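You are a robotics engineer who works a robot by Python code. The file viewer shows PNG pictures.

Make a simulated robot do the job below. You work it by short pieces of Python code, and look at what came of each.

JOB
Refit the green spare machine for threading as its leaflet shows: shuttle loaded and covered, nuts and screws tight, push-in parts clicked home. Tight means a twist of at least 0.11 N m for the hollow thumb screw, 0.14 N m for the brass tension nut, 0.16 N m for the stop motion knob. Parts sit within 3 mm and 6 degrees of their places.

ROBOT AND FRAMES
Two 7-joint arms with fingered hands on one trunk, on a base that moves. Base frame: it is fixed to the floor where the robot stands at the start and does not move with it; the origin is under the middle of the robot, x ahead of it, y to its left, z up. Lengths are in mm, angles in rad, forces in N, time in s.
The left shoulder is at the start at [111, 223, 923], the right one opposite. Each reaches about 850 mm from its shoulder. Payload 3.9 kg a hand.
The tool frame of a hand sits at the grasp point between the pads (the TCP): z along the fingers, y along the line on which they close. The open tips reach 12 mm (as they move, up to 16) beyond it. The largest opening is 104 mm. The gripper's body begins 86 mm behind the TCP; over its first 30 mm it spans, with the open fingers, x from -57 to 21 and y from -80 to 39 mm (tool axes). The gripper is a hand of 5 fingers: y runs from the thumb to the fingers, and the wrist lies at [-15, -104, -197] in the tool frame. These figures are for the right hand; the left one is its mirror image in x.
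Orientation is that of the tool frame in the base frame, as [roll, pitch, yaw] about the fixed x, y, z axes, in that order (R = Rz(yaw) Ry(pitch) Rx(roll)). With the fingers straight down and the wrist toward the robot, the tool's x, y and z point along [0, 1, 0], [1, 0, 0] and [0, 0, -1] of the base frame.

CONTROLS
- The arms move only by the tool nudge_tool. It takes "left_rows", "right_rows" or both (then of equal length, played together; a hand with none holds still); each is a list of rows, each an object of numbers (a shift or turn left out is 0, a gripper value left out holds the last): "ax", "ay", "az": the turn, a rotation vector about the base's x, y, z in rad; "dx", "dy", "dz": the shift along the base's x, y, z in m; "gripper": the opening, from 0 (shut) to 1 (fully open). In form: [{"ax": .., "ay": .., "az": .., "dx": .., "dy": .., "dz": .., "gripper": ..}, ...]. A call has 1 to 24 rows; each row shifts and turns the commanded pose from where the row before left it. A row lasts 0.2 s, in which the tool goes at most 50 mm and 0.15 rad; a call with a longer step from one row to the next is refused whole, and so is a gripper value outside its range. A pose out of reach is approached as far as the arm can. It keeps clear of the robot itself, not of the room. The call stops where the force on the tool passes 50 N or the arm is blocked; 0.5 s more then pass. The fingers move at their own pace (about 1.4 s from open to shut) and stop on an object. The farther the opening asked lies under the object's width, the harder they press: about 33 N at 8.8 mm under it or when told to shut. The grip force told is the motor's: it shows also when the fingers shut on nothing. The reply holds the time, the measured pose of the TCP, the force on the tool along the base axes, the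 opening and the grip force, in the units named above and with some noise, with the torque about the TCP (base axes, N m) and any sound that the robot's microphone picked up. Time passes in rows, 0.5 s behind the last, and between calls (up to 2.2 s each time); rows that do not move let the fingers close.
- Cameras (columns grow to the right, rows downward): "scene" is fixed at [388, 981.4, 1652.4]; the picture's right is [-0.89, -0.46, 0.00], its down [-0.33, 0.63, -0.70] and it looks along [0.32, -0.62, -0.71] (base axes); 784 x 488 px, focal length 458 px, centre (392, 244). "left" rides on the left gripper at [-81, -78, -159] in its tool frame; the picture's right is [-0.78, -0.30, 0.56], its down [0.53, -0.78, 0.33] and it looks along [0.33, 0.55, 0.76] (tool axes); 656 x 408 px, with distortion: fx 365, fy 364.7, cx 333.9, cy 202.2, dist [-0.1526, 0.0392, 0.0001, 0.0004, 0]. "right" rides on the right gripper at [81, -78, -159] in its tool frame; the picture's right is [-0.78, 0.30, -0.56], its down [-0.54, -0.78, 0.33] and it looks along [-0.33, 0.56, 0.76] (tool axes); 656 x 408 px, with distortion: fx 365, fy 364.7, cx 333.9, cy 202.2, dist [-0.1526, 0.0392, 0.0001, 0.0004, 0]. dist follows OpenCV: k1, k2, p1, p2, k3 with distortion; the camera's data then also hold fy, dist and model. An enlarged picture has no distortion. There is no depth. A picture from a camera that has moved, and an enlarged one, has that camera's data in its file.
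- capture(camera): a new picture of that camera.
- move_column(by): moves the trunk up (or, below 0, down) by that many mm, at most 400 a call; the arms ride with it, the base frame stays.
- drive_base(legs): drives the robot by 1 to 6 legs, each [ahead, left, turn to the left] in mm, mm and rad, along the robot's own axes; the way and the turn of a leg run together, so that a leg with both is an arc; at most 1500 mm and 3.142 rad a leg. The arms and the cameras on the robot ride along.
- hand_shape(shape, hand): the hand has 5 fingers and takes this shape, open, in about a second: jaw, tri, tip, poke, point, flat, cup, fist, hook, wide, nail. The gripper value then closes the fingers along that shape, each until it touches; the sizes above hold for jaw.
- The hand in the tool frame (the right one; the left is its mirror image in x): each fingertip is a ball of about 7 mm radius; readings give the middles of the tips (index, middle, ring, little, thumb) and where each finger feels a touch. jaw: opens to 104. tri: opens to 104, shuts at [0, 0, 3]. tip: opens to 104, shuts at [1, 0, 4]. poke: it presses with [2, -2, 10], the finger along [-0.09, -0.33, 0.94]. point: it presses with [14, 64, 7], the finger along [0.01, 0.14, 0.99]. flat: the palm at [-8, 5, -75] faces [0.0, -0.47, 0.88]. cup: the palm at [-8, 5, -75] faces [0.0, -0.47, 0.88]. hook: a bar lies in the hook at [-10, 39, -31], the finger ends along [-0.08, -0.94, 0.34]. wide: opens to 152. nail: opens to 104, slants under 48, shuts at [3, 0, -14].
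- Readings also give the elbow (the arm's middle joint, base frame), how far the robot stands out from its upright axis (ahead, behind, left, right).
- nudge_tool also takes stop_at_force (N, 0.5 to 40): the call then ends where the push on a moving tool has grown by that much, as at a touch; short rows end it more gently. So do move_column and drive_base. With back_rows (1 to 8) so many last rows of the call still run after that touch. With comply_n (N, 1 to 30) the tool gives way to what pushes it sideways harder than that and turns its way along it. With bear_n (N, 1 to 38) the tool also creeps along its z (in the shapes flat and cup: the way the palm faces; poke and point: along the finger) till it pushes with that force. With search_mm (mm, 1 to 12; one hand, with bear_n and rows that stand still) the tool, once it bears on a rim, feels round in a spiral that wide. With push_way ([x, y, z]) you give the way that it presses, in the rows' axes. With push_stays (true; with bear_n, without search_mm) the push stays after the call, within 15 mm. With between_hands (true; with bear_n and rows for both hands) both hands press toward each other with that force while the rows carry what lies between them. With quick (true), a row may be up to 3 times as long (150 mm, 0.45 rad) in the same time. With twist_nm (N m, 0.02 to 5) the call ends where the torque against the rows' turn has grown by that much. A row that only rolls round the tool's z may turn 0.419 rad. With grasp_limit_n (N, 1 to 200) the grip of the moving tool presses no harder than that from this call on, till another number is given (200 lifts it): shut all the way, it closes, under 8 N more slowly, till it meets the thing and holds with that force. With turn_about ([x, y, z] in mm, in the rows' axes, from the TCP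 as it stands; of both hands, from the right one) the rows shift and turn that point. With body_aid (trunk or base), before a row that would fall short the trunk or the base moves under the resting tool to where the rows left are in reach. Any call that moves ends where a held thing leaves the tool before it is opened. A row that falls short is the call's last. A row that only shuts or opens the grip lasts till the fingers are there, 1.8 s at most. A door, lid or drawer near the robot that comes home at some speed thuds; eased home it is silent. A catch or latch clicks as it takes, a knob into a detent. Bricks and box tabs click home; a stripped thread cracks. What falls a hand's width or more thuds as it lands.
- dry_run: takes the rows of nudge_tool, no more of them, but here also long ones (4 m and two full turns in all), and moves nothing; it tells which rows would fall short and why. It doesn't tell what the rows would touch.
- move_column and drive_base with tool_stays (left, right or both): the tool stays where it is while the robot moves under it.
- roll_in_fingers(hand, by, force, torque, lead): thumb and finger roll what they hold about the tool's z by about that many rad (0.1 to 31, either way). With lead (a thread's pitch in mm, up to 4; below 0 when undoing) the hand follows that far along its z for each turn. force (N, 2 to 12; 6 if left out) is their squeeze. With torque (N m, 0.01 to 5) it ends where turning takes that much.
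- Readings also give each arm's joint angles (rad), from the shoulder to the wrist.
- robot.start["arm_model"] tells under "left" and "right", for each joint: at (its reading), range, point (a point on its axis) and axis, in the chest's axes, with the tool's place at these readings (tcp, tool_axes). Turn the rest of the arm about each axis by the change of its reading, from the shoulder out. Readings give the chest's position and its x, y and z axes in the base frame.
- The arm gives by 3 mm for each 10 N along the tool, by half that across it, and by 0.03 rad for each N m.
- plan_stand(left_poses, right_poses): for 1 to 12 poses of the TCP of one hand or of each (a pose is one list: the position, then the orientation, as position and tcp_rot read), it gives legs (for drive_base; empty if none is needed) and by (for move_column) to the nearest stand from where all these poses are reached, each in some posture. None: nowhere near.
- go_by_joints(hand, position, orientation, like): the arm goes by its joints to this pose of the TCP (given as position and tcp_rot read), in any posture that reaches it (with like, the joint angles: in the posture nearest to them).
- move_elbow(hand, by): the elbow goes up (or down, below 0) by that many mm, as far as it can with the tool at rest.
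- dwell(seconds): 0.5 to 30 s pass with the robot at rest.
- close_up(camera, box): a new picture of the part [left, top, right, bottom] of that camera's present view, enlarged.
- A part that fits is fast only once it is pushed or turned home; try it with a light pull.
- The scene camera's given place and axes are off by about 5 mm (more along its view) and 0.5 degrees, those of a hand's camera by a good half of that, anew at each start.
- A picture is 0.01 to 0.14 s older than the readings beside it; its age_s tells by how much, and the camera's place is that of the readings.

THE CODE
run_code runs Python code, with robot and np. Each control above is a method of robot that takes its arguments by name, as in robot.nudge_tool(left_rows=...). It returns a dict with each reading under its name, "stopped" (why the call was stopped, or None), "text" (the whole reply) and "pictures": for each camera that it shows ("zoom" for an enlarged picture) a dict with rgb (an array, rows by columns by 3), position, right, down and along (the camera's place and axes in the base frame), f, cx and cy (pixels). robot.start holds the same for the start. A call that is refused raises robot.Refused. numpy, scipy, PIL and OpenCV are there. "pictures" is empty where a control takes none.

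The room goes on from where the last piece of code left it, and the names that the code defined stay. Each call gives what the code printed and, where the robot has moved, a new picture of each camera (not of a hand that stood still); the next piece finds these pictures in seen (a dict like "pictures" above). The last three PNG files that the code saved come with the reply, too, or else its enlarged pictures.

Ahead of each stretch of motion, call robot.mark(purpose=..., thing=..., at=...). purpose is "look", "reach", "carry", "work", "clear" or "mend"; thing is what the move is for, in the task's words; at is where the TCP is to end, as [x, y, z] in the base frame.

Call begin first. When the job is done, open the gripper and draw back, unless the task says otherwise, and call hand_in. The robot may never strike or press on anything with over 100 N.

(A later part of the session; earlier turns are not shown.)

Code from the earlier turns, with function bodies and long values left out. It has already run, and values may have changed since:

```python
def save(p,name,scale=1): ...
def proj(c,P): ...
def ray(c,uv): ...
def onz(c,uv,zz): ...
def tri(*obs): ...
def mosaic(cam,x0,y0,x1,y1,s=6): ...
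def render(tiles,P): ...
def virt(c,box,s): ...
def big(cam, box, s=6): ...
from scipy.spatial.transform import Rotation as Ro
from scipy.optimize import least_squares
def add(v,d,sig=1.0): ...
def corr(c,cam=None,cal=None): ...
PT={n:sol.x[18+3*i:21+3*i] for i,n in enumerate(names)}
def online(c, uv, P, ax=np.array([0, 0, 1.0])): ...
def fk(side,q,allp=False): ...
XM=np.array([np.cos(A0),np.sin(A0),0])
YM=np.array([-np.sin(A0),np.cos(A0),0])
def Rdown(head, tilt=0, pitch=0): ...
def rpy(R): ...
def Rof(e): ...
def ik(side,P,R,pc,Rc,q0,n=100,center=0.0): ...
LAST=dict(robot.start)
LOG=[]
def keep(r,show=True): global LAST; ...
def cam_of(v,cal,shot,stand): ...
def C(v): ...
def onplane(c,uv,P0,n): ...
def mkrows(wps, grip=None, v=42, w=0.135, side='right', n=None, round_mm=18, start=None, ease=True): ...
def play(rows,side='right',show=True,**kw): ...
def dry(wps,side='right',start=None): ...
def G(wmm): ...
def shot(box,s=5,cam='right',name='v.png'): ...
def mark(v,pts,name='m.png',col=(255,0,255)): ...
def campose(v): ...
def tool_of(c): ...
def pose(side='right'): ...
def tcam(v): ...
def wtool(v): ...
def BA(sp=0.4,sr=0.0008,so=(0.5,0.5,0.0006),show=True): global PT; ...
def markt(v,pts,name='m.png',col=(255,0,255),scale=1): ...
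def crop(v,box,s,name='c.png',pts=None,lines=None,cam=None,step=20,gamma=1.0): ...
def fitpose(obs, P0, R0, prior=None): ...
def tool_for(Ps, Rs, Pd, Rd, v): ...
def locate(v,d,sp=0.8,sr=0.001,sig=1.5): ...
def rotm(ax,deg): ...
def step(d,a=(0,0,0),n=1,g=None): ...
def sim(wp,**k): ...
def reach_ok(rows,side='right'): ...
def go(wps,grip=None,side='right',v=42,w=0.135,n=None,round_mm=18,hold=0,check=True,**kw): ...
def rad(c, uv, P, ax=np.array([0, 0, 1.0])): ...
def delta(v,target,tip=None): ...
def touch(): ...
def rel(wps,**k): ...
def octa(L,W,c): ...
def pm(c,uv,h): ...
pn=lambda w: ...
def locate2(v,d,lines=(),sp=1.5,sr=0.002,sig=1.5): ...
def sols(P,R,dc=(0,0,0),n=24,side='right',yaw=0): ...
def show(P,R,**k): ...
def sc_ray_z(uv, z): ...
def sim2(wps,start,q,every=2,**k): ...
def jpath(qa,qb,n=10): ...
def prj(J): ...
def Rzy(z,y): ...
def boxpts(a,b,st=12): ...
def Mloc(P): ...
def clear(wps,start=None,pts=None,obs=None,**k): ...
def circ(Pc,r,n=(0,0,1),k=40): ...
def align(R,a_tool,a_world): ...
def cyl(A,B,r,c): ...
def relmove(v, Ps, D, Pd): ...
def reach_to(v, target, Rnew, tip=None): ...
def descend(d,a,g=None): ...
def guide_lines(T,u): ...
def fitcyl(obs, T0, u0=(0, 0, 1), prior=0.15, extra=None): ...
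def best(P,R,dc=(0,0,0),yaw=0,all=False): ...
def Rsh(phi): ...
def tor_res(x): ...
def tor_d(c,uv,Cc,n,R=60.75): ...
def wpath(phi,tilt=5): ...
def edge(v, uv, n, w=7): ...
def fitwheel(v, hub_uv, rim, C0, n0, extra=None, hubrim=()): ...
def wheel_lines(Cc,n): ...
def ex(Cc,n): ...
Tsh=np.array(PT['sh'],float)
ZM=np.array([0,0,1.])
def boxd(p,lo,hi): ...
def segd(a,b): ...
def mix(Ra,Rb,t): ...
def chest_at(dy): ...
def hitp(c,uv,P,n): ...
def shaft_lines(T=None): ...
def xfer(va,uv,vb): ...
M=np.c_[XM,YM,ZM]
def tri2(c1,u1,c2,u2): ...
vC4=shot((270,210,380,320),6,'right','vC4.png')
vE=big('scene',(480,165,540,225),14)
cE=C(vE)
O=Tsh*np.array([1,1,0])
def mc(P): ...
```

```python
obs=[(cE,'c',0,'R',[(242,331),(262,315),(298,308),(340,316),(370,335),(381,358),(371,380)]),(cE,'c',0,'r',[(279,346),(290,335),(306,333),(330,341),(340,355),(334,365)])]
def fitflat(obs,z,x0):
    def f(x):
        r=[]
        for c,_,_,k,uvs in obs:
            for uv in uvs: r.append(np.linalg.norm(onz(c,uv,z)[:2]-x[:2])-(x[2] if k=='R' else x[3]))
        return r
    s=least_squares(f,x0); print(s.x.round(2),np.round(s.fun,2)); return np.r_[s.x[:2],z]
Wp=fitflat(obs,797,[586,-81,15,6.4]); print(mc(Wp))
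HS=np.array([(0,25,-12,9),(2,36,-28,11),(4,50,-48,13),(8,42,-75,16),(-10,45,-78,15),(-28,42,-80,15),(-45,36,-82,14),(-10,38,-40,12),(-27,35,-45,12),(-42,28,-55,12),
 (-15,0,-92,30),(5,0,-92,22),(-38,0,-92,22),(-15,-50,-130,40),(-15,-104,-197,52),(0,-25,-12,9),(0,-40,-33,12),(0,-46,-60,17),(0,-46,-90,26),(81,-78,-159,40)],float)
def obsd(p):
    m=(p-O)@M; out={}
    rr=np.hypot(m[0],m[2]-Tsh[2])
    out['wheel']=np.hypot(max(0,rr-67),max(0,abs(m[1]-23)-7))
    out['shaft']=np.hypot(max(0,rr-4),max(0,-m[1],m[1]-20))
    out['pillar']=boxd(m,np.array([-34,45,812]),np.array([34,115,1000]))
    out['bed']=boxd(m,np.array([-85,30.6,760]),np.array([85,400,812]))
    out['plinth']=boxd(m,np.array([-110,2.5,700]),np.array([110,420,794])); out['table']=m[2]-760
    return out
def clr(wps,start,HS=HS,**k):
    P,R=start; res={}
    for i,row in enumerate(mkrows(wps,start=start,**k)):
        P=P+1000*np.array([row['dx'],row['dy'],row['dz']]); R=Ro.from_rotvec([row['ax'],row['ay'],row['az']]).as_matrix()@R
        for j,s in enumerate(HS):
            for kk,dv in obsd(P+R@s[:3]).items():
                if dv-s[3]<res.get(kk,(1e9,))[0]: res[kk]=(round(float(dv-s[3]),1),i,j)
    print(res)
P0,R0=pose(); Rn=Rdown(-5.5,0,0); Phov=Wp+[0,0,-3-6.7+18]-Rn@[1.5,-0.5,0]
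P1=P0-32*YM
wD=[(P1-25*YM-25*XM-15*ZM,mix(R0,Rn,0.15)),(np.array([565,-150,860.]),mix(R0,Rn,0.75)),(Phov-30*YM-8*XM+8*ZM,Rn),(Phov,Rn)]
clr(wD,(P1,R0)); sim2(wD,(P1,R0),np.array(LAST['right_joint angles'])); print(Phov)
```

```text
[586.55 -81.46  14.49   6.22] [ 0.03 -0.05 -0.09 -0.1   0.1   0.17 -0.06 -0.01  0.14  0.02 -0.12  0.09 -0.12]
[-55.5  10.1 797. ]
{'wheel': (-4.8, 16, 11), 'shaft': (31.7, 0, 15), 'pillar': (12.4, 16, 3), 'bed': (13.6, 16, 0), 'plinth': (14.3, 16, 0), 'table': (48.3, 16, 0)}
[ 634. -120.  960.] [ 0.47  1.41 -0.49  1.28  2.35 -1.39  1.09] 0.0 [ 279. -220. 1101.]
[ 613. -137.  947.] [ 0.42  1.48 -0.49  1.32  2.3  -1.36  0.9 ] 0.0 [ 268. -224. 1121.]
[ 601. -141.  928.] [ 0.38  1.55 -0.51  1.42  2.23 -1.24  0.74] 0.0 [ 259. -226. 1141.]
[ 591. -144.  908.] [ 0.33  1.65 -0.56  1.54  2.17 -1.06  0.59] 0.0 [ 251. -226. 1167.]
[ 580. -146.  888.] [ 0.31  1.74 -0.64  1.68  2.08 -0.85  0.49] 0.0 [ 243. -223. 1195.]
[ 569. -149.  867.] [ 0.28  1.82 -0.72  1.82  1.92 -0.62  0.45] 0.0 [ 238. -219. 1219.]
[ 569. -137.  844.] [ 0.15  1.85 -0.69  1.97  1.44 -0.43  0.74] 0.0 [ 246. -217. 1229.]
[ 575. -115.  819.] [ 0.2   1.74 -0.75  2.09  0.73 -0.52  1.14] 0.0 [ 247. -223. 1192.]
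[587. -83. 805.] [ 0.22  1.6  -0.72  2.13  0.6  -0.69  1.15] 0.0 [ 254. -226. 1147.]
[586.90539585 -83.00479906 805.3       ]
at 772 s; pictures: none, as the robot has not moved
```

```python
Rn=Rdown(-5.5,-6,0)
NT=np.array([1.5,-0.5,-6.7])
Pg=Wp+[0,0,-3]-Rn@NT; print(Pg)
Pside=Pg-28*YM+8*ZM
wD=[(P1-25*YM-25*XM-15*ZM,mix(R0,Rn,0.15)),(np.array([572,-150,860.]),mix(R0,Rn,0.75)),(Pside,Rn)]
clr(wD,(P1,R0)); st,q=sim2(wD,(P1,R0),np.array(LAST['right_joint angles']))
clr([(Pg+5*ZM,Rn)],(Pside,Rn))
print([ (round(l['clock'],1),l.get('right_grip_width'),l.get('right_fingertips')[0],l.get('right_fingertips')[4],l.get('right_position'),l.get('right_wrist_force'),l.get('right_touch')) for l in LOG if l.get('right_fingertips') and l['right_fingertips'][0][2]<-1 and abs(l['right_fingertips'][1][1])<15][14:40])
```

```text
[586.97330811 -82.29950326 787.17991061]
{'wheel': (15.2, 12, 19), 'shaft': (32.1, 0, 15), 'pillar': (47.2, 12, 19), 'bed': (40.5, 14, 1), 'plinth': (17.0, 14, 0), 'table': (38.1, 14, 0)}
[ 634. -120.  960.] [ 0.47  1.42 -0.48  1.29  2.36 -1.39  1.09] 0.0 [ 278. -220. 1102.]
[ 612. -137.  945.] [ 0.4   1.5  -0.49  1.33  2.32 -1.34  0.87] 0.0 [ 266. -224. 1124.]
[ 601. -141.  924.] [ 0.35  1.57 -0.51  1.42  2.26 -1.2   0.69] 0.0 [ 258. -226. 1145.]
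[ 591. -144.  902.] [ 0.31  1.66 -0.58  1.55  2.22 -1.    0.51] 0.0 [ 250. -225. 1173.]
[ 581. -147.  880.] [ 0.29  1.75 -0.67  1.68  2.15 -0.76  0.38] 0.0 [ 242. -223. 1199.]
[ 573. -147.  856.] [ 0.25  1.82 -0.74  1.82  1.96 -0.51  0.34] 0.0 [ 240. -219. 1217.]
[ 580. -124.  818.] [ 0.07  1.78 -0.65  1.96  1.21 -0.34  0.85] 0.0 [ 254. -221. 1204.]
[ 584. -110.  795.] [ 0.15  1.67 -0.75  2.01  0.7  -0.41  1.13] 0.0 [ 251. -225. 1170.]
{'wheel': (7.6, 2, 11), 'shaft': (63.2, 2, 10), 'pillar': (19.6, 2, 3), 'bed': (12.7, 2, 1), 'plinth': (1.1, 2, 0), 'table': (35.1, 2, 0)}
[(169.9, 47.8, [1.2, 30.7, -14.0], [0.9, -32.1, -14.1], [620.1, 584.8, 772.9], [-0.3, 0.3, 1.6], [[4.0, 28.2, -6.0], None, None, None, None]), (171.2, 46.9, [0.7, 30.2, -15.0], [0.9, -32.1, -14.1], [620.6, 588.5, 772.9], [-0.4, -1.0, 4.1], [[4.8, 27.2, -7.2], None, None, None, None]), (174.0, 18.2, [3.1, 14.5, -14.4], [2.0, -15.0, -16.7], [621.6, 602.1, 771.3], [-0.9, -2.3, 5.4], [[5.5, 13.3, -8.3], None, None, None, [2.0, -16.2, -8.1]]), (175.6, 48.8, [1.0, 30.7, -13.8], [0.5, -32.6, -14.6], [621.4, 597.0, 780.7], [-0.3, 0.4, 0.9], None), (177.8, 47.8, [1.0, 30.7, -13.8], [0.5, -32.6, -14.6], [622.7, 600.1, 765.3], [0.4, 0.1, 1.8], [None, None, None, None, [-2.4, -27.6, -6.4]]), (180.7, 19.4, [2.7, 15.2, -14.0], [3.6, -19.2, -15.3], [622.8, 600.2, 765.0], [1.4, -1.4, 4.6], [[3.8, 14.5, -17.0], [-10.6, 20.7, -23.7], None, None, [-0.7, -17.0, -6.8]]), (182.5, 17.3, [3.1, 13.8, -13.6], [3.4, -18.3, -14.8], [621.8, 607.5, 778.8], [0.2, -0.3, -0.5], [[1.6, 11.5, -19.6], [-9.2, 22.8, -23.0], None, None, [0.6, -11.3, -8.7]]), (184.4, 13.9, [3.2, 13.6, -13.0], [2.8, -16.0, -15.3], [622.2, 608.3, 773.8], [1.0, 0.0, -0.4], [[2.5, 12.7, -17.5], [-10.0, 25.1, -22.9], None, None, [1.5, -9.5, -9.2]]), (186.8, 50.1,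 [0.0, 32.6, -11.9], [0.3, -32.9, -13.2], [622.2, 608.3, 774.1], [0.0, 0.9, 0.8], [[1.2, 32.0, -11.3], None, None, None, None]), (199.3, 44.5, [0.7, 27.0, -13.6], [0.8, -27.5, -12.9], [626.2, 609.4, 781.0], [-0.1, 0.0, 0.1], None), (200.9, 47.7, [1.3, 31.3, -14.5], [1.5, -31.9, -13.9], [624.2, 612.8, 765.8], [0.1, -0.4, 0.3], None), (202.4, 33.7, [2.2, 23.2, -15.0], [2.3, -24.5, -14.9], [624.5, 613.2, 768.3], [0.9, -1.6, 3.5], [[1.8, 17.8, -14.4], None, None, None, [3.4, -20.7, -10.1]]), (203.7, 27.5, [3.1, 18.1, -15.5], [2.5, -21.7, -16.0], [624.8, 611.9, 788.5], [0.8, 0.1, -0.9], None), (206.3, 43.7, [0.8, 29.5, -13.9], [0.7, -30.1, -14.4], [624.9, 592.5, 781.0], [0.3, -0.1, 0.5], None), (208.0, 44.1, [0.8, 29.5, -13.9], [0.7, -30.1, -14.4], [625.0, 596.3, 770.0], [-0.1, -0.3, -0.1], [None, None, None, None, [-3.2, -33.1, -7.1]]), (210.1, 34.1, [2.3, 22.4, -13.8], [2.2, -26.7, -15.1], [625.0, 594.5, 768.7], [0.3, -2.1, 2.9], [[-0.3, 18.0, -8.6], None, None, None, [-2.4, -21.1, -7.2]]), (211.1, 33.5, [1.9, 24.5, -14.0], [2.2, -26.7, -15.1], [624.7, 596.2, 780.9], [0.0, 0.2, 0.4], [[-1.1, 19.0, -8.4], None, None, None, [-2.1, -20.2, -6.9]]), (212.8, 33.5, [1.9, 24.5, -14.0], [2.2, -26.7, -15.1], [601.0, 559.5, 837.9], [0.4, 0.1, 0.0], [[-1.4, 18.4, -7.4], None, None, None, [-2.2, -19.2, -7.4]]), (216.8, 33.5, [1.9, 24.5, -14.0], [2.2, -26.7, -15.1], [572.4, 189.0, 816.5], [0.2, 0.0, -0.4], [[-1.2, 19.0, -8.8], None, None, None, [-1.7, -19.8, -7.2]]), (217.9, 33.5, [1.6, 24.1, -12.9], [2.2, -26.7, -15.1], [574.8, 185.1, 804.7], [0.1, 0.0, 0.6], [[-1.9, 19.2, -8.2], None, None, None, [-2.2, -19.9, -7.0]]), (218.7, 32.1, [2.3, 23.0, -14.5], [2.2, -25.9, -13.6], [576.3, 188.4, 805.0], [-0.3, -0.6, 0.8], [[-2.8, 18.1, -7.7], None, None, None, [-1.0, -21.2, -6.1]]), (220.0, 32.0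, [2.0, 21.8, -14.4], [2.2, -25.9, -13.6], [579.4, 188.9, 807.7], [-0.1, -0.2, -0.4], [[-3.6, 18.3, -8.2], None, None, None, [-1.5, -20.7, -6.3]]), (221.7, 44.0, [0.4, 30.2, -13.8], [1.1, -31.3, -14.0], [579.5, 188.2, 805.2], [0.2, 0.7, 1.1], None), (222.7, 44.4, [0.4, 30.2, -13.8], [1.1, -31.3, -14.0], [579.2, 187.8, 823.4], [0.1, 0.1, -0.8], None), (224.0, 44.4, [0.4, 30.2, -13.8], [1.1, -31.3, -14.0], [579.5, 195.1, 805.5], [-0.3, -0.1, 0.7], None), (227.7, 44.4, [0.4, 30.2, -13.8], [1.1, -31.3, -14.0], [568.2, 186.7, 837.6], [0.3, -0.4, -0.1], None)]
at 772 s; pictures: none, as the robot has not moved
```

```python
robot.mark(purpose='mend',thing='brass washer',at=[float(x) for x in Pg])
r=play([{'gripper':G(42)}]); touch()
r=play(step(-8*YM)+step(-24*YM)); touch()
r=keep(robot.hand_shape(shape='nail',hand='right'))
go(wD,grip=[(0.3,G(41))]); touch()
vG1=shot((200,130,420,380),4,'right','vG1.png')
vE=big('scene',(470,110,560,225),8); save(vE,'vE.png')
```

```text
t 773.4 P [643.0, -83.4, 961.4] rot [-1.625, -0.352, -0.081] F [1.0, -0.7, -0.4] T [0.03, 0.03, -0.03] w 41.3 g 0.0 | stop: None | ["right joints allow a turn about the tool's z of: [0.873, -2.618]"]
   tips [[-0.3, 27.8, 4.3], [0.3, -28.9, 3.6]] touch None
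t 774.3 P [639.5, -115.9, 960.3] rot [-1.625, -0.354, -0.078] F [-0.1, 0.6, 0.0] T [0.01, 0.0, -0.01] w 41.4 g 0.1 | stop: None | ["right joints allow a turn about the tool's z of: [0.698, -2.443]"]
   tips [[-0.3, 27.8, 4.3], [0.3, -28.9, 3.6]] touch None
t 775.2 P [639.4, -115.4, 960.3] rot [-1.626, -0.353, -0.079] F [-0.1, 0.2, 0.1] T [0.01, 0.02, 0.01] w 92.2 g 0.1 | stop: None | []
t 780.2 P [585.1, -111.6, 792.2] rot [3.141, -0.102, 1.474] F [-0.1, -0.6, -0.3] T [0.0, 0.02, -0.02] w 41.7 g 0.1 | stop: None | ["right joints allow a turn about the tool's z of: [2.443, 0.0]"]
  err [-1.2 -1.6 -2.8] [-0.002  0.    -0.001] q [0.18, 1.667, -0.778, 1.998, 0.707, -0.407, 1.117] elb [250.4, -226.8, 1169.9]
   tips [[1.4, 27.2, -13.7], [1.1, -27.8, -15.4]] touch None
at 780 s; pictures: scene, right, vG1.png, vE.png
```

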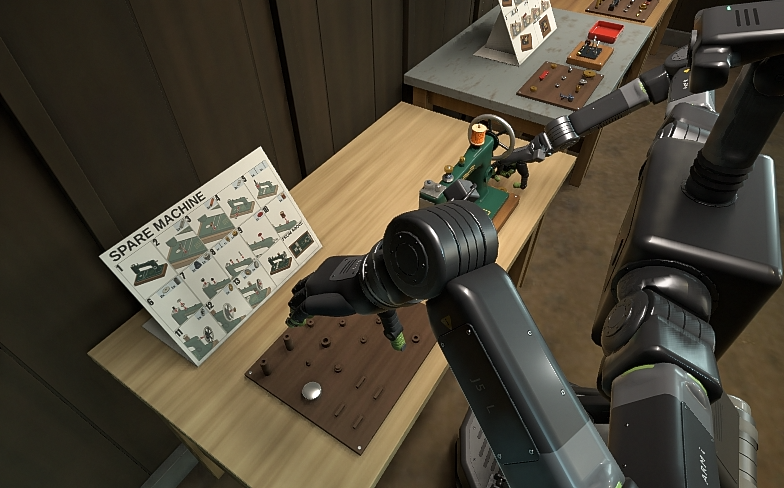

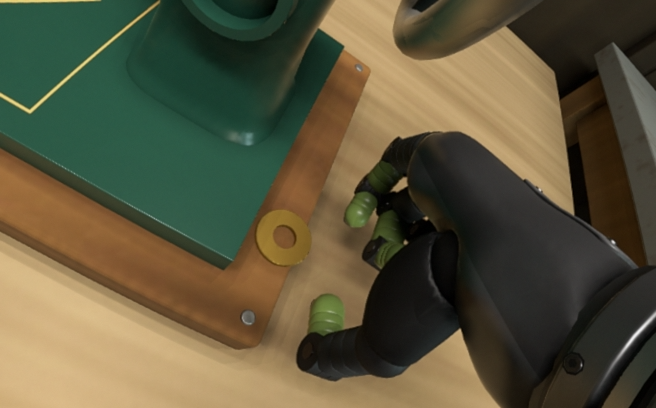

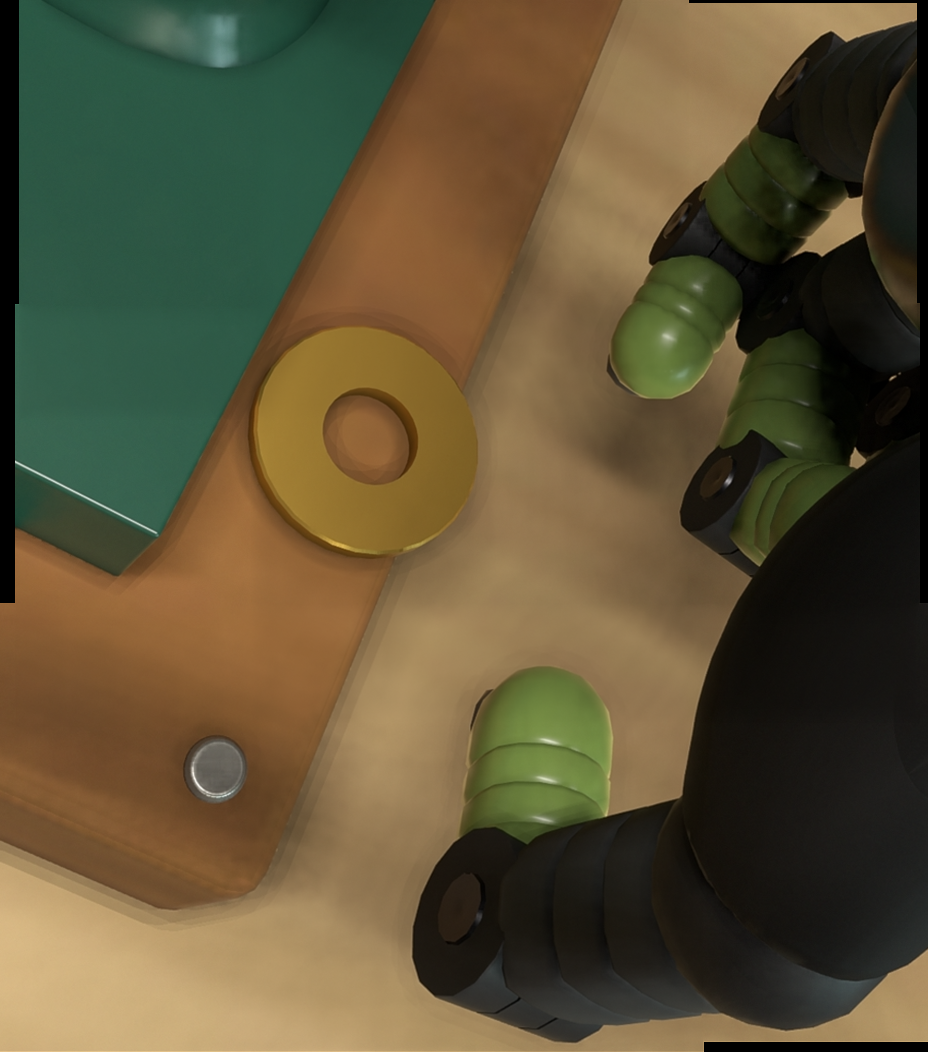

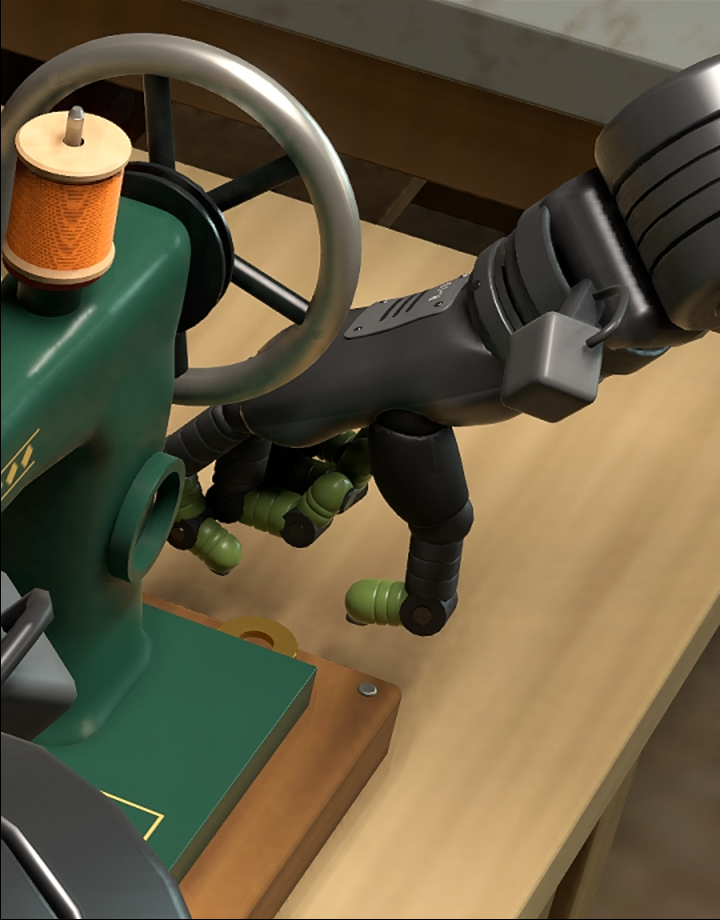

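```python
vG2=shot((120,0,560,340),3,'right','vG2.png')
crop(vG2,(0,0,vG2['rgb'].shape[1],vG2['rgb'].shape[0]),1,'c.png',pts={k:PT[k] for k in ['gbr','bbr','sbr','sfr','bfr','gfr','ring']},lines=[circ(Wp,15,ZM),circ(PT['ring'],17.4,XM),circ(PT['ring'],22.4,XM),circ(Tsh+22.7*YM,60.75,YM)],step=100)
print(vG2['rgb'].shape)
```

```text
(1124, 1466, 3)
at 780 s; pictures: vG2.png, c.png
```

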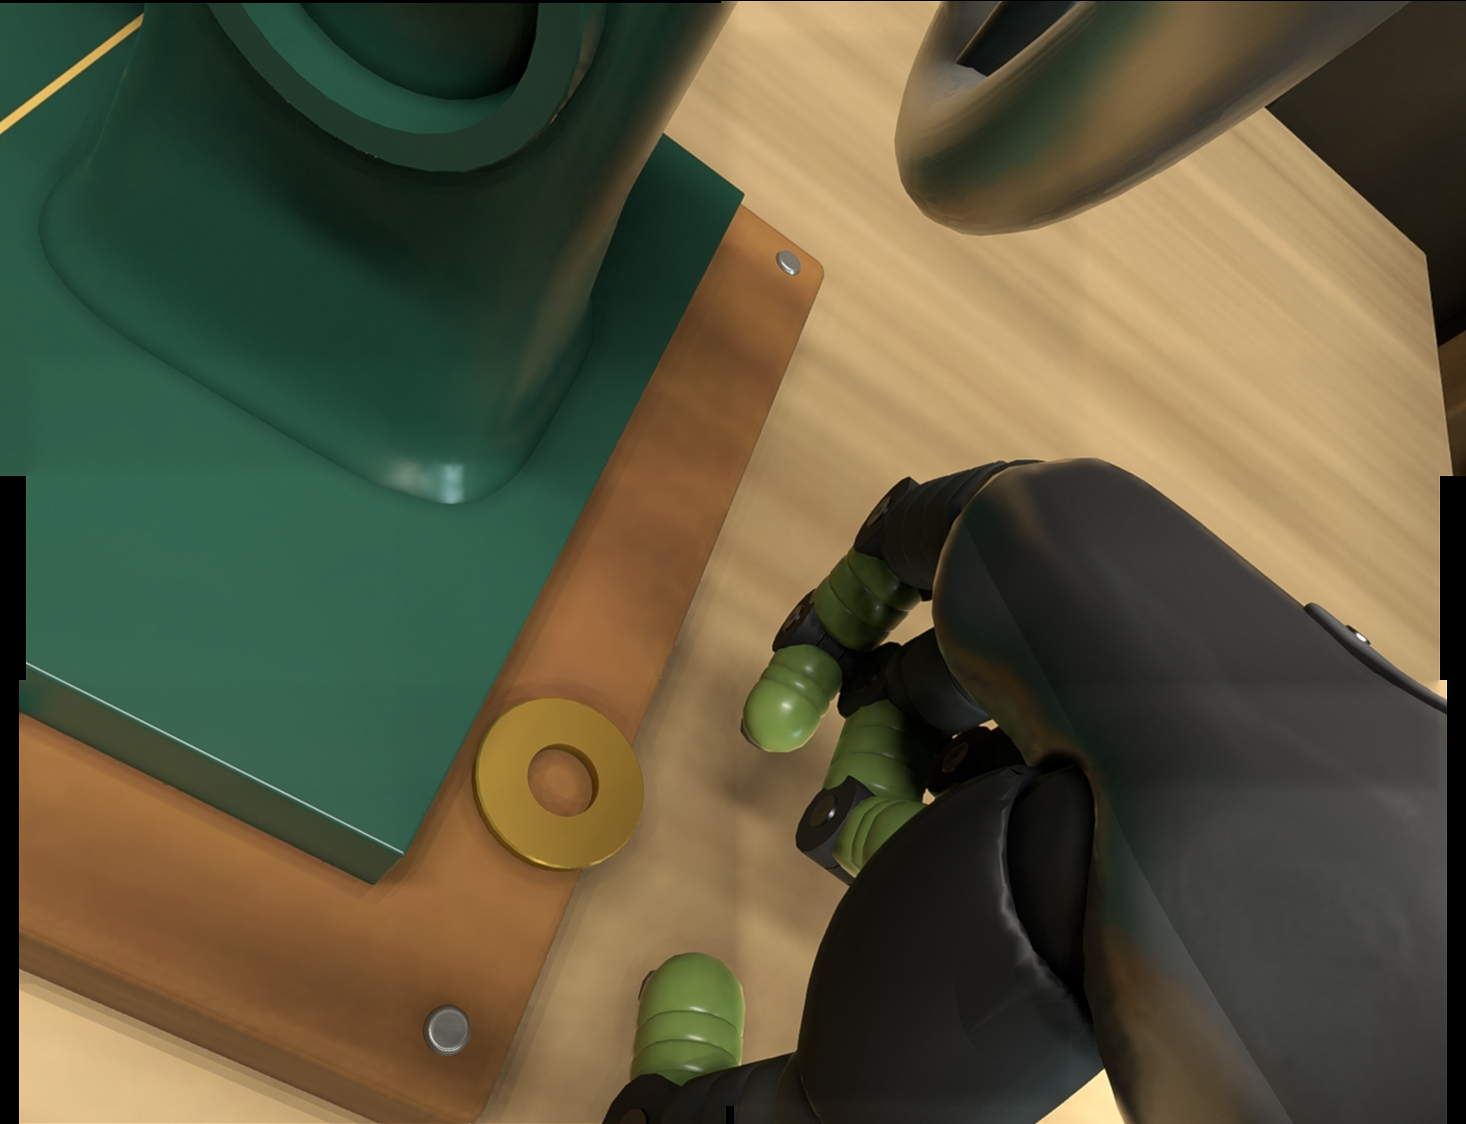

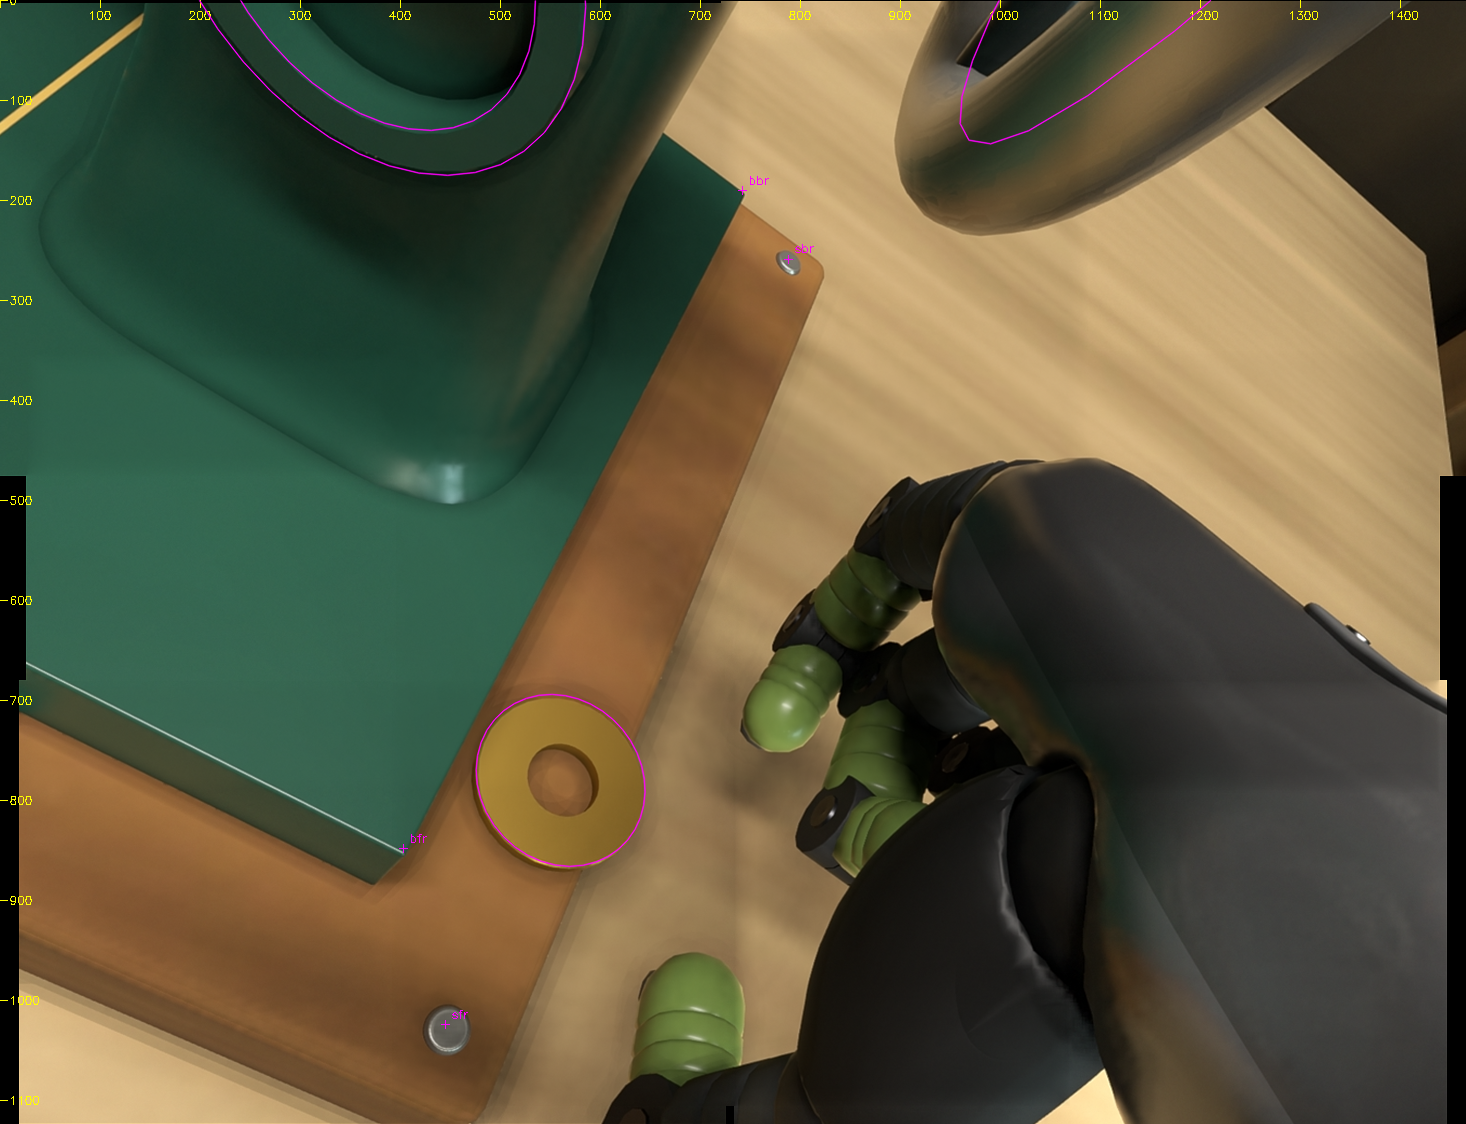

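```python
locate2(vG2,[('bbr',(744,194)),('sbr',(789,262)),('sfr',(447,1029)),('bfr',(404,854)),(Wp,(562.5,780))],sp=2,sr=0.003)
cG=C(vG2); cE=C(vE); Pw,Rw=wtool(vG2); print('TCP',Pw.round(1),mc(Pw))
for n,a_,b_ in [('index',(779,714),(222,553)),('thumb',(693,1003),(367,600)),('joint',xfer(vG1,(460,905),vG2),(423,614)),('backscrew',(1357,636),(357,329))]:
    X,res=tri((cG,a_),(cE,b_)); print(n,X,res,mc(X),'tool',(Rw.T@(X-Pw)).round(1))
print(mc(onz(cG,(562.5,780),797)))
crop(vE,(330,550,480,660),6,'c.png',gamma=0.6)
```

```text
shot [-0.092  -0.6813 -0.0505  0.0002 -0.0002 -0.0007] res px [-0.9 -0.1  0.1 -0.3 -1.  -0.3  0.1 -0.7  1.6  1.5]
TCP [ 583.6 -111.3  792.6] [-55.6 -19.9 792.6]
index [ 611.8 -113.3  806. ] [0. 0.] [-27.3 -19.2 806. ] tool [  2.1  28.2 -13.3]
thumb [ 556.1 -108.5  807.9] [0.2 0.2] [-83.2 -19.8 807.9] tool [  1.7 -27.7 -15.2]
joint [ 534.5 -100.4  815.2] [0.2 0.2] [-105.5  -13.8  815.2] tool [  8.4 -50.  -21.8]
backscrew [ 583.  -123.3  907.1] [0.1 0.1] [-55.  -31.9 907.1] tool [  -0.2    0.5 -115.1]
[-55.4  10.4 797. ]
at 780 s; pictures: c.png
```

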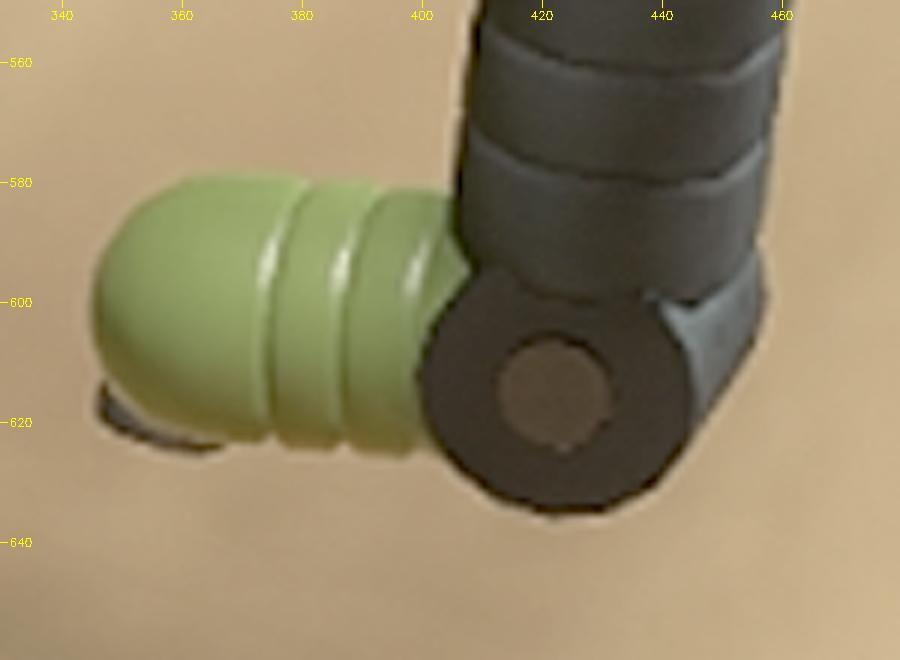

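```python
a=np.radians(1.2)*(-Rw[:,0])   # level the two nails
print('check: y axis rises',(Ro.from_rotvec(a).as_matrix()@Rw)[2,1]-Rw[2,1])
r=play(step(14*YM+0.2*XM,a)+step(10*YM)+step(4.2*YM-1.5*ZM)); touch()
if not r['stopped']:
    r=play([{}]*5,bear_n=3); touch()
vG3=shot((240,170,400,370),5,'right','vG3.png')
vE3=big('scene',(485,165,530,210),16); save(vE3,'vE3.png')
```

```text
check: y axis rises 0.020833177760122962
t 781.2 P [587.7, -82.8, 791.5] rot [3.121, -0.103, 1.475] F [0.3, -0.6, -0.8] T [0.0, 0.03, 0.03] w 41.7 g 0.1 | stop: None | ["right joints allow a turn about the tool's z of: [2.269, -0.175]"]
   tips [[1.4, 27.2, -13.7], [1.1, -27.8, -15.4]] touch None
t 782.7 P [587.6, -83.7, 787.3] rot [3.122, -0.101, 1.475] F [0.6, -0.4, 5.4] T [0.0, 0.16, 0.0] w 41.2 g 0.0 | stop: None | ["right joints allow a turn about the tool's z of: [2.269, -0.175]"]
   tips [[1.4, 27.2, -13.7], [1.1, -27.8, -15.4]] touch [None, None, None, None, [-2.9, -30.2, -7.9]]
at 783 s; pictures: scene, right, vG3.png, vE3.png
```

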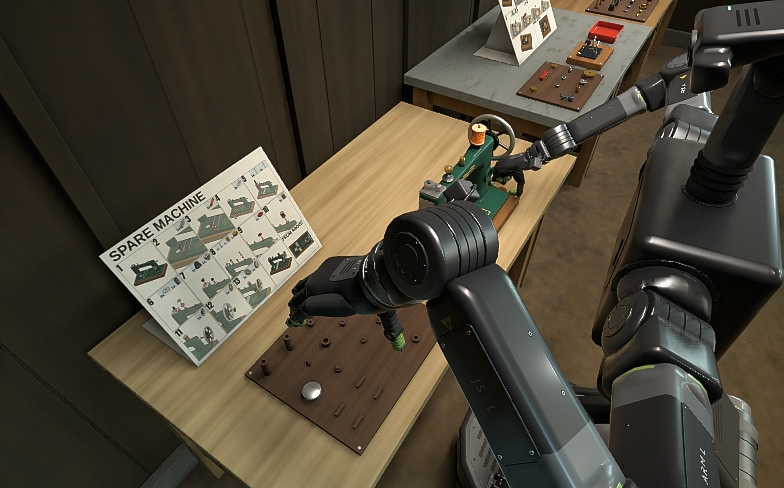

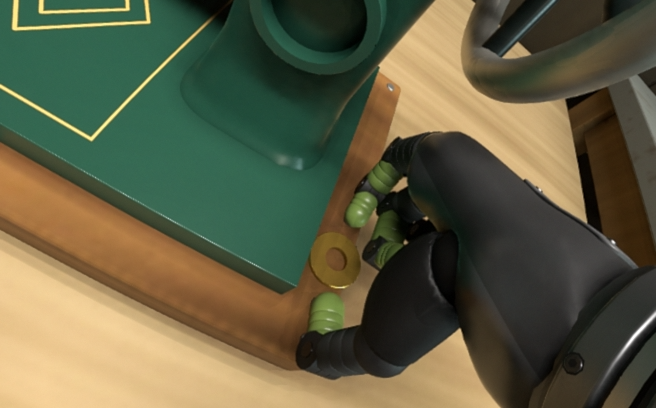

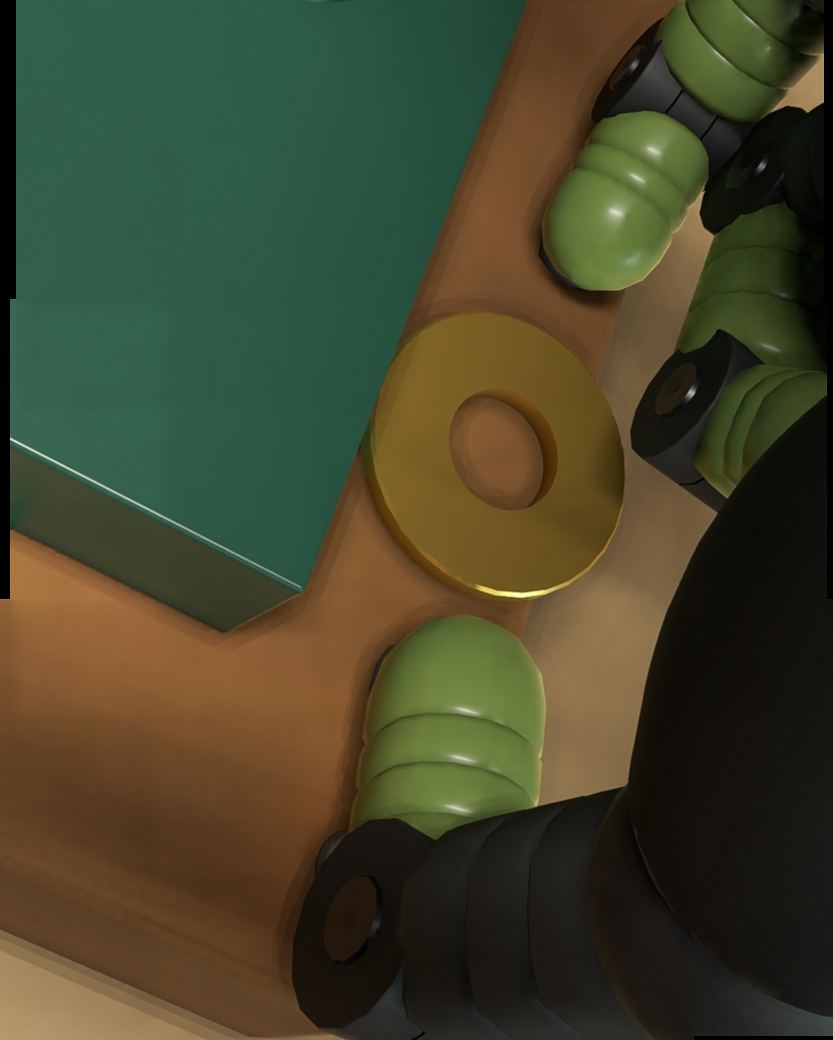

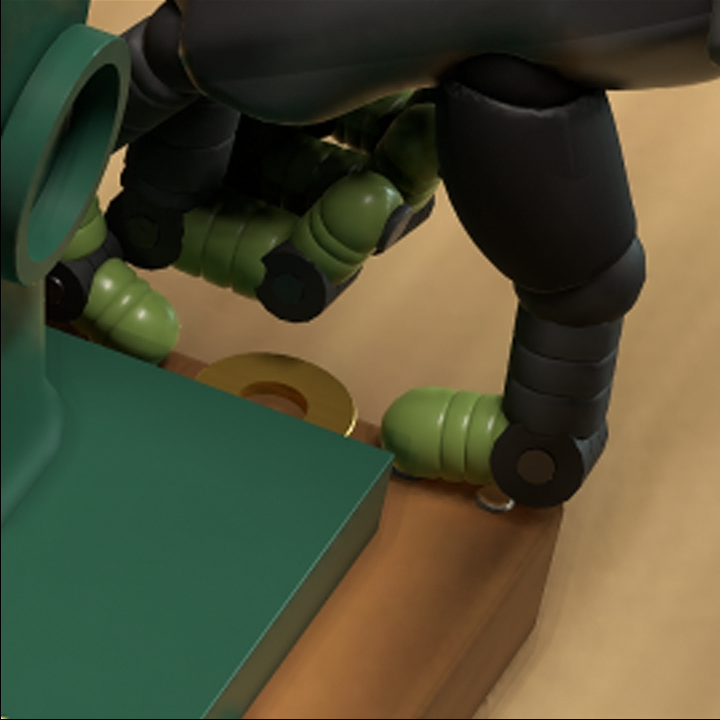

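```python
vG4=shot((120,0,560,340),3,'right',None)
crop(vG4,(0,0,vG4['rgb'].shape[1],vG4['rgb'].shape[0]),1,'c.png',pts={k:PT[k] for k in ['gbr','bbr','sbr','bfr','gfr','ring']},lines=[circ(Wp,15,ZM),circ(PT['ring'],17.4,XM),circ(PT['ring'],22.4,XM)],step=100)
```

```text
at 783 s; pictures: c.png
```

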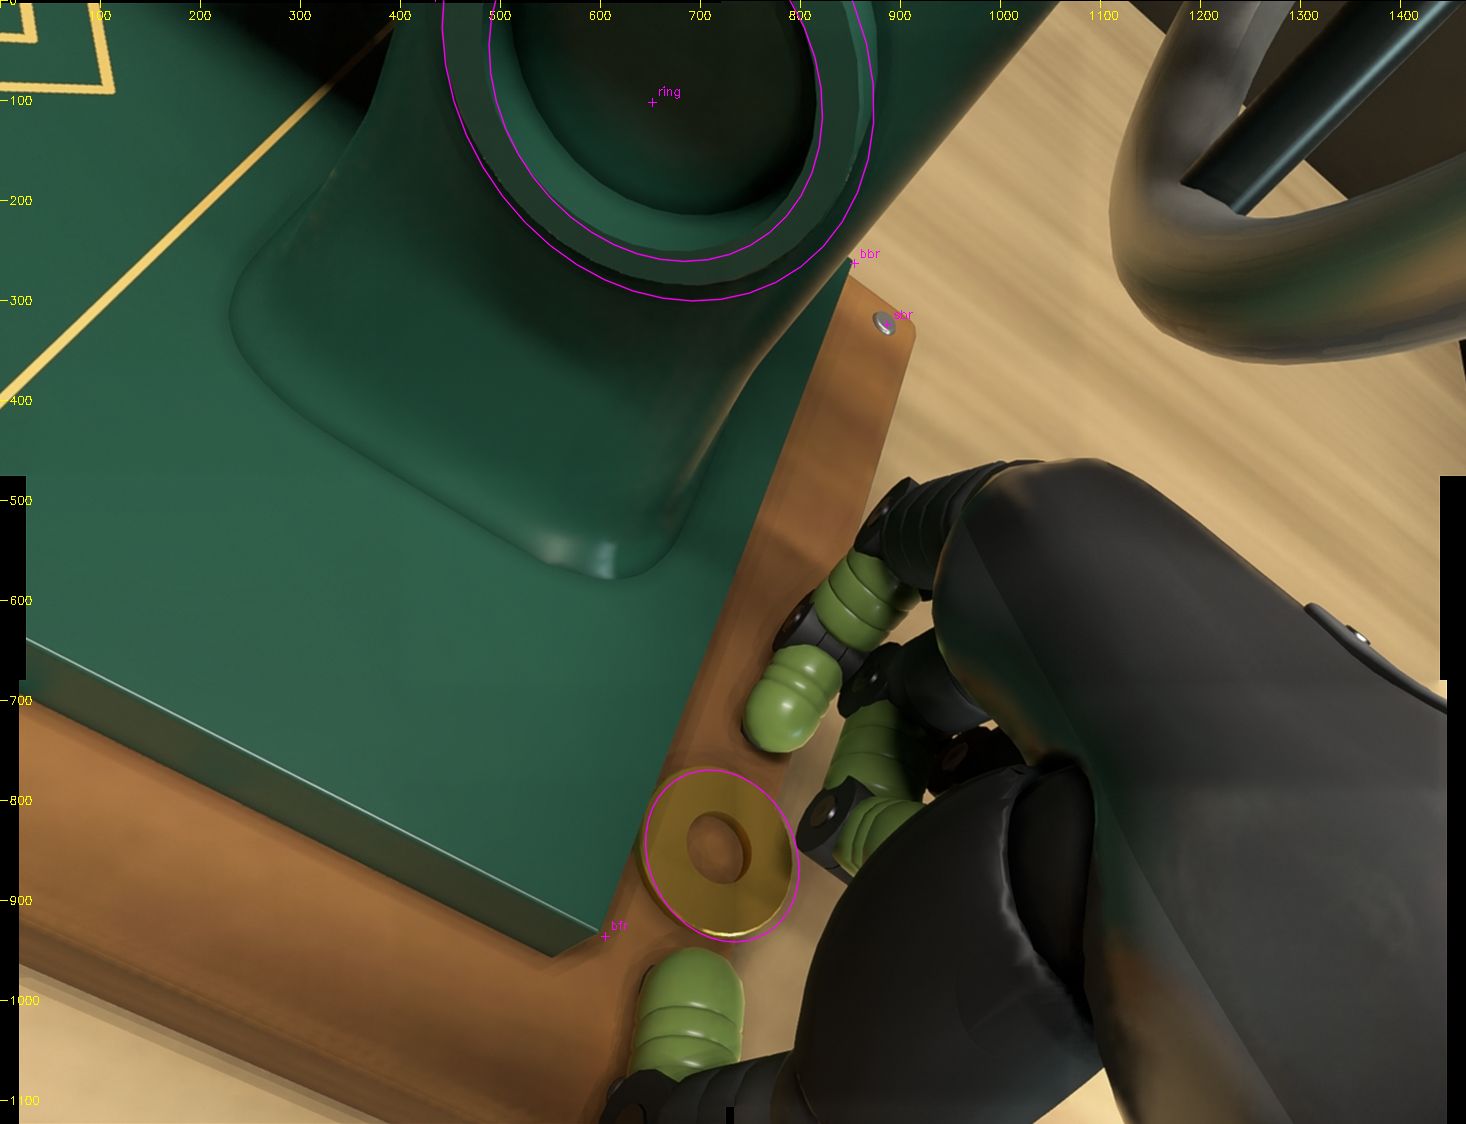

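```python
locate2(vG4,[('bbr',(852,260)),('sbr',(885,322)),('bfr',(598,931)),(Wp,(719,848))],sp=2,sr=0.003)
cG=C(vG4); cE=C(vE3); Pw,Rw=wtool(vG4); print('TCP',Pw.round(1),mc(Pw))
for n,a_,b_ in [('index',xfer(vG3,(608,228),vG4),(143,326)),('thumb',xfer(vG3,(455,705),vG4),(426,432))]:
    X,res=tri((cG,a_),(cE,b_)); print(n,X,res,mc(X),'tool',(Rw.T@(X-Pw)).round(1))
W2=onz(cG,(719,848),797); print(mc(W2),(Rw.T@(W2-Pw)).round(1))
```

```text
shot [ 0.9512  0.7231  0.1875 -0.     -0.0006 -0.0018] res px [-0.7  0.2 -0.1 -0.5  0.3 -0.4  0.3  0.8]
TCP [586.  -83.2 787.5] [-55.9   8.3 787.5]
index [613.3 -85.2 802.3] [0.2 0.2] [-28.6   8.9 802.3] tool [  2.1  27.6 -14.2]
thumb [558.6 -80.1 801.8] [0.1 0.1] [-83.5   8.8 801.8] tool [  1.9 -27.3 -14.7]
[-55.4  10.2 797. ] [ 2.8  0.6 -9.3]
at 783 s; pictures: none, as the robot has not moved
```

```python
r=play([{'gripper':0}]+[{}]*2,bear_n=3,grasp_limit_n=5); touch()
vG3=shot((270,200,400,340),6,'right','vG3.png')
vE3=big('scene',(485,165,530,210),16); save(vE3,'vE3.png')
```

```text
t 784.8 P [589.5, -82.9, 787.9] rot [3.12, -0.103, 1.476] F [-0.2, 0.8, 3.6] T [-0.05, 0.05, -0.01] w 23.0 g 4.8 | stop: None | ["right joints allow a turn about the tool's z of: [2.269, -0.175]"]
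   tips [[2.8, 18.6, -12.8], [2.1, -21.6, -14.5]] touch [[2.9, 13.7, -8.1], None, None, None, [0.2, -15.8, -7.0]]
at 785 s; pictures: scene, right, vG3.png, vE3.png
```

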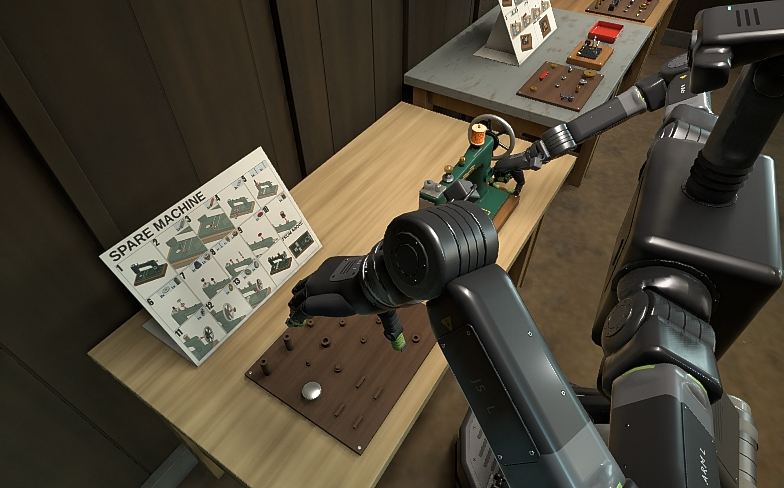

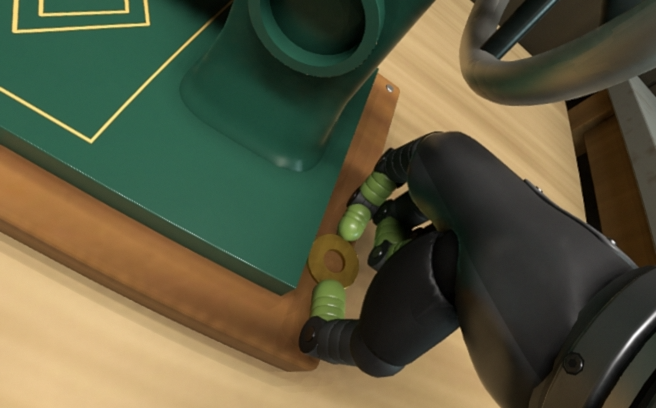

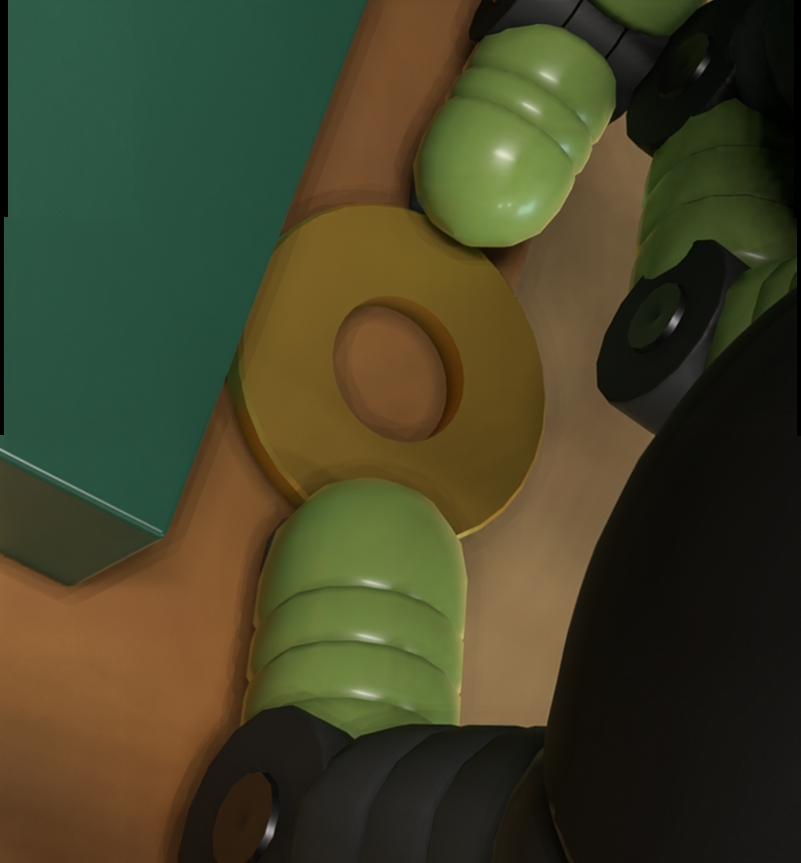

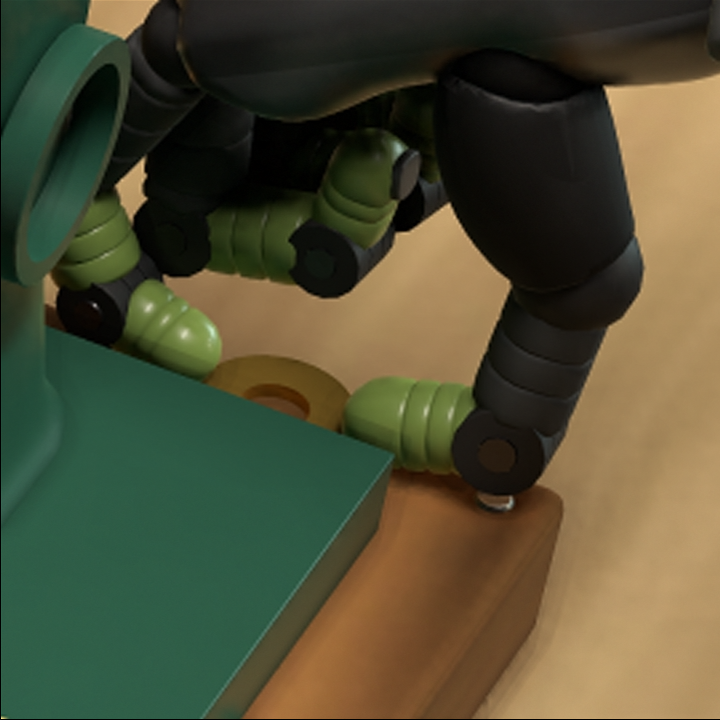

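```python
r=play(step([0,0,3])+step([0,0,5])); touch()
vG5=shot((270,200,400,340),6,'right','vG5.png')
vE3=big('scene',(485,165,530,210),16); save(vE3,'vE3.png')
```

```text
t 785.7 P [587.3, -84.3, 794.9] rot [3.12, -0.103, 1.476] F [-0.5, -1.6, -0.2] T [0.0, -0.03, 0.0] w 22.6 g 4.7 | stop: None | ["right joints allow a turn about the tool's z of: [2.269, -0.175]"]
   tips [[2.8, 18.6, -12.8], [2.1, -21.6, -14.5]] touch [[3.8, 13.6, -7.1], None, None, None, [0.1, -16.3, -7.2]]
at 786 s; pictures: scene, right, vG5.png, vE3.png
```

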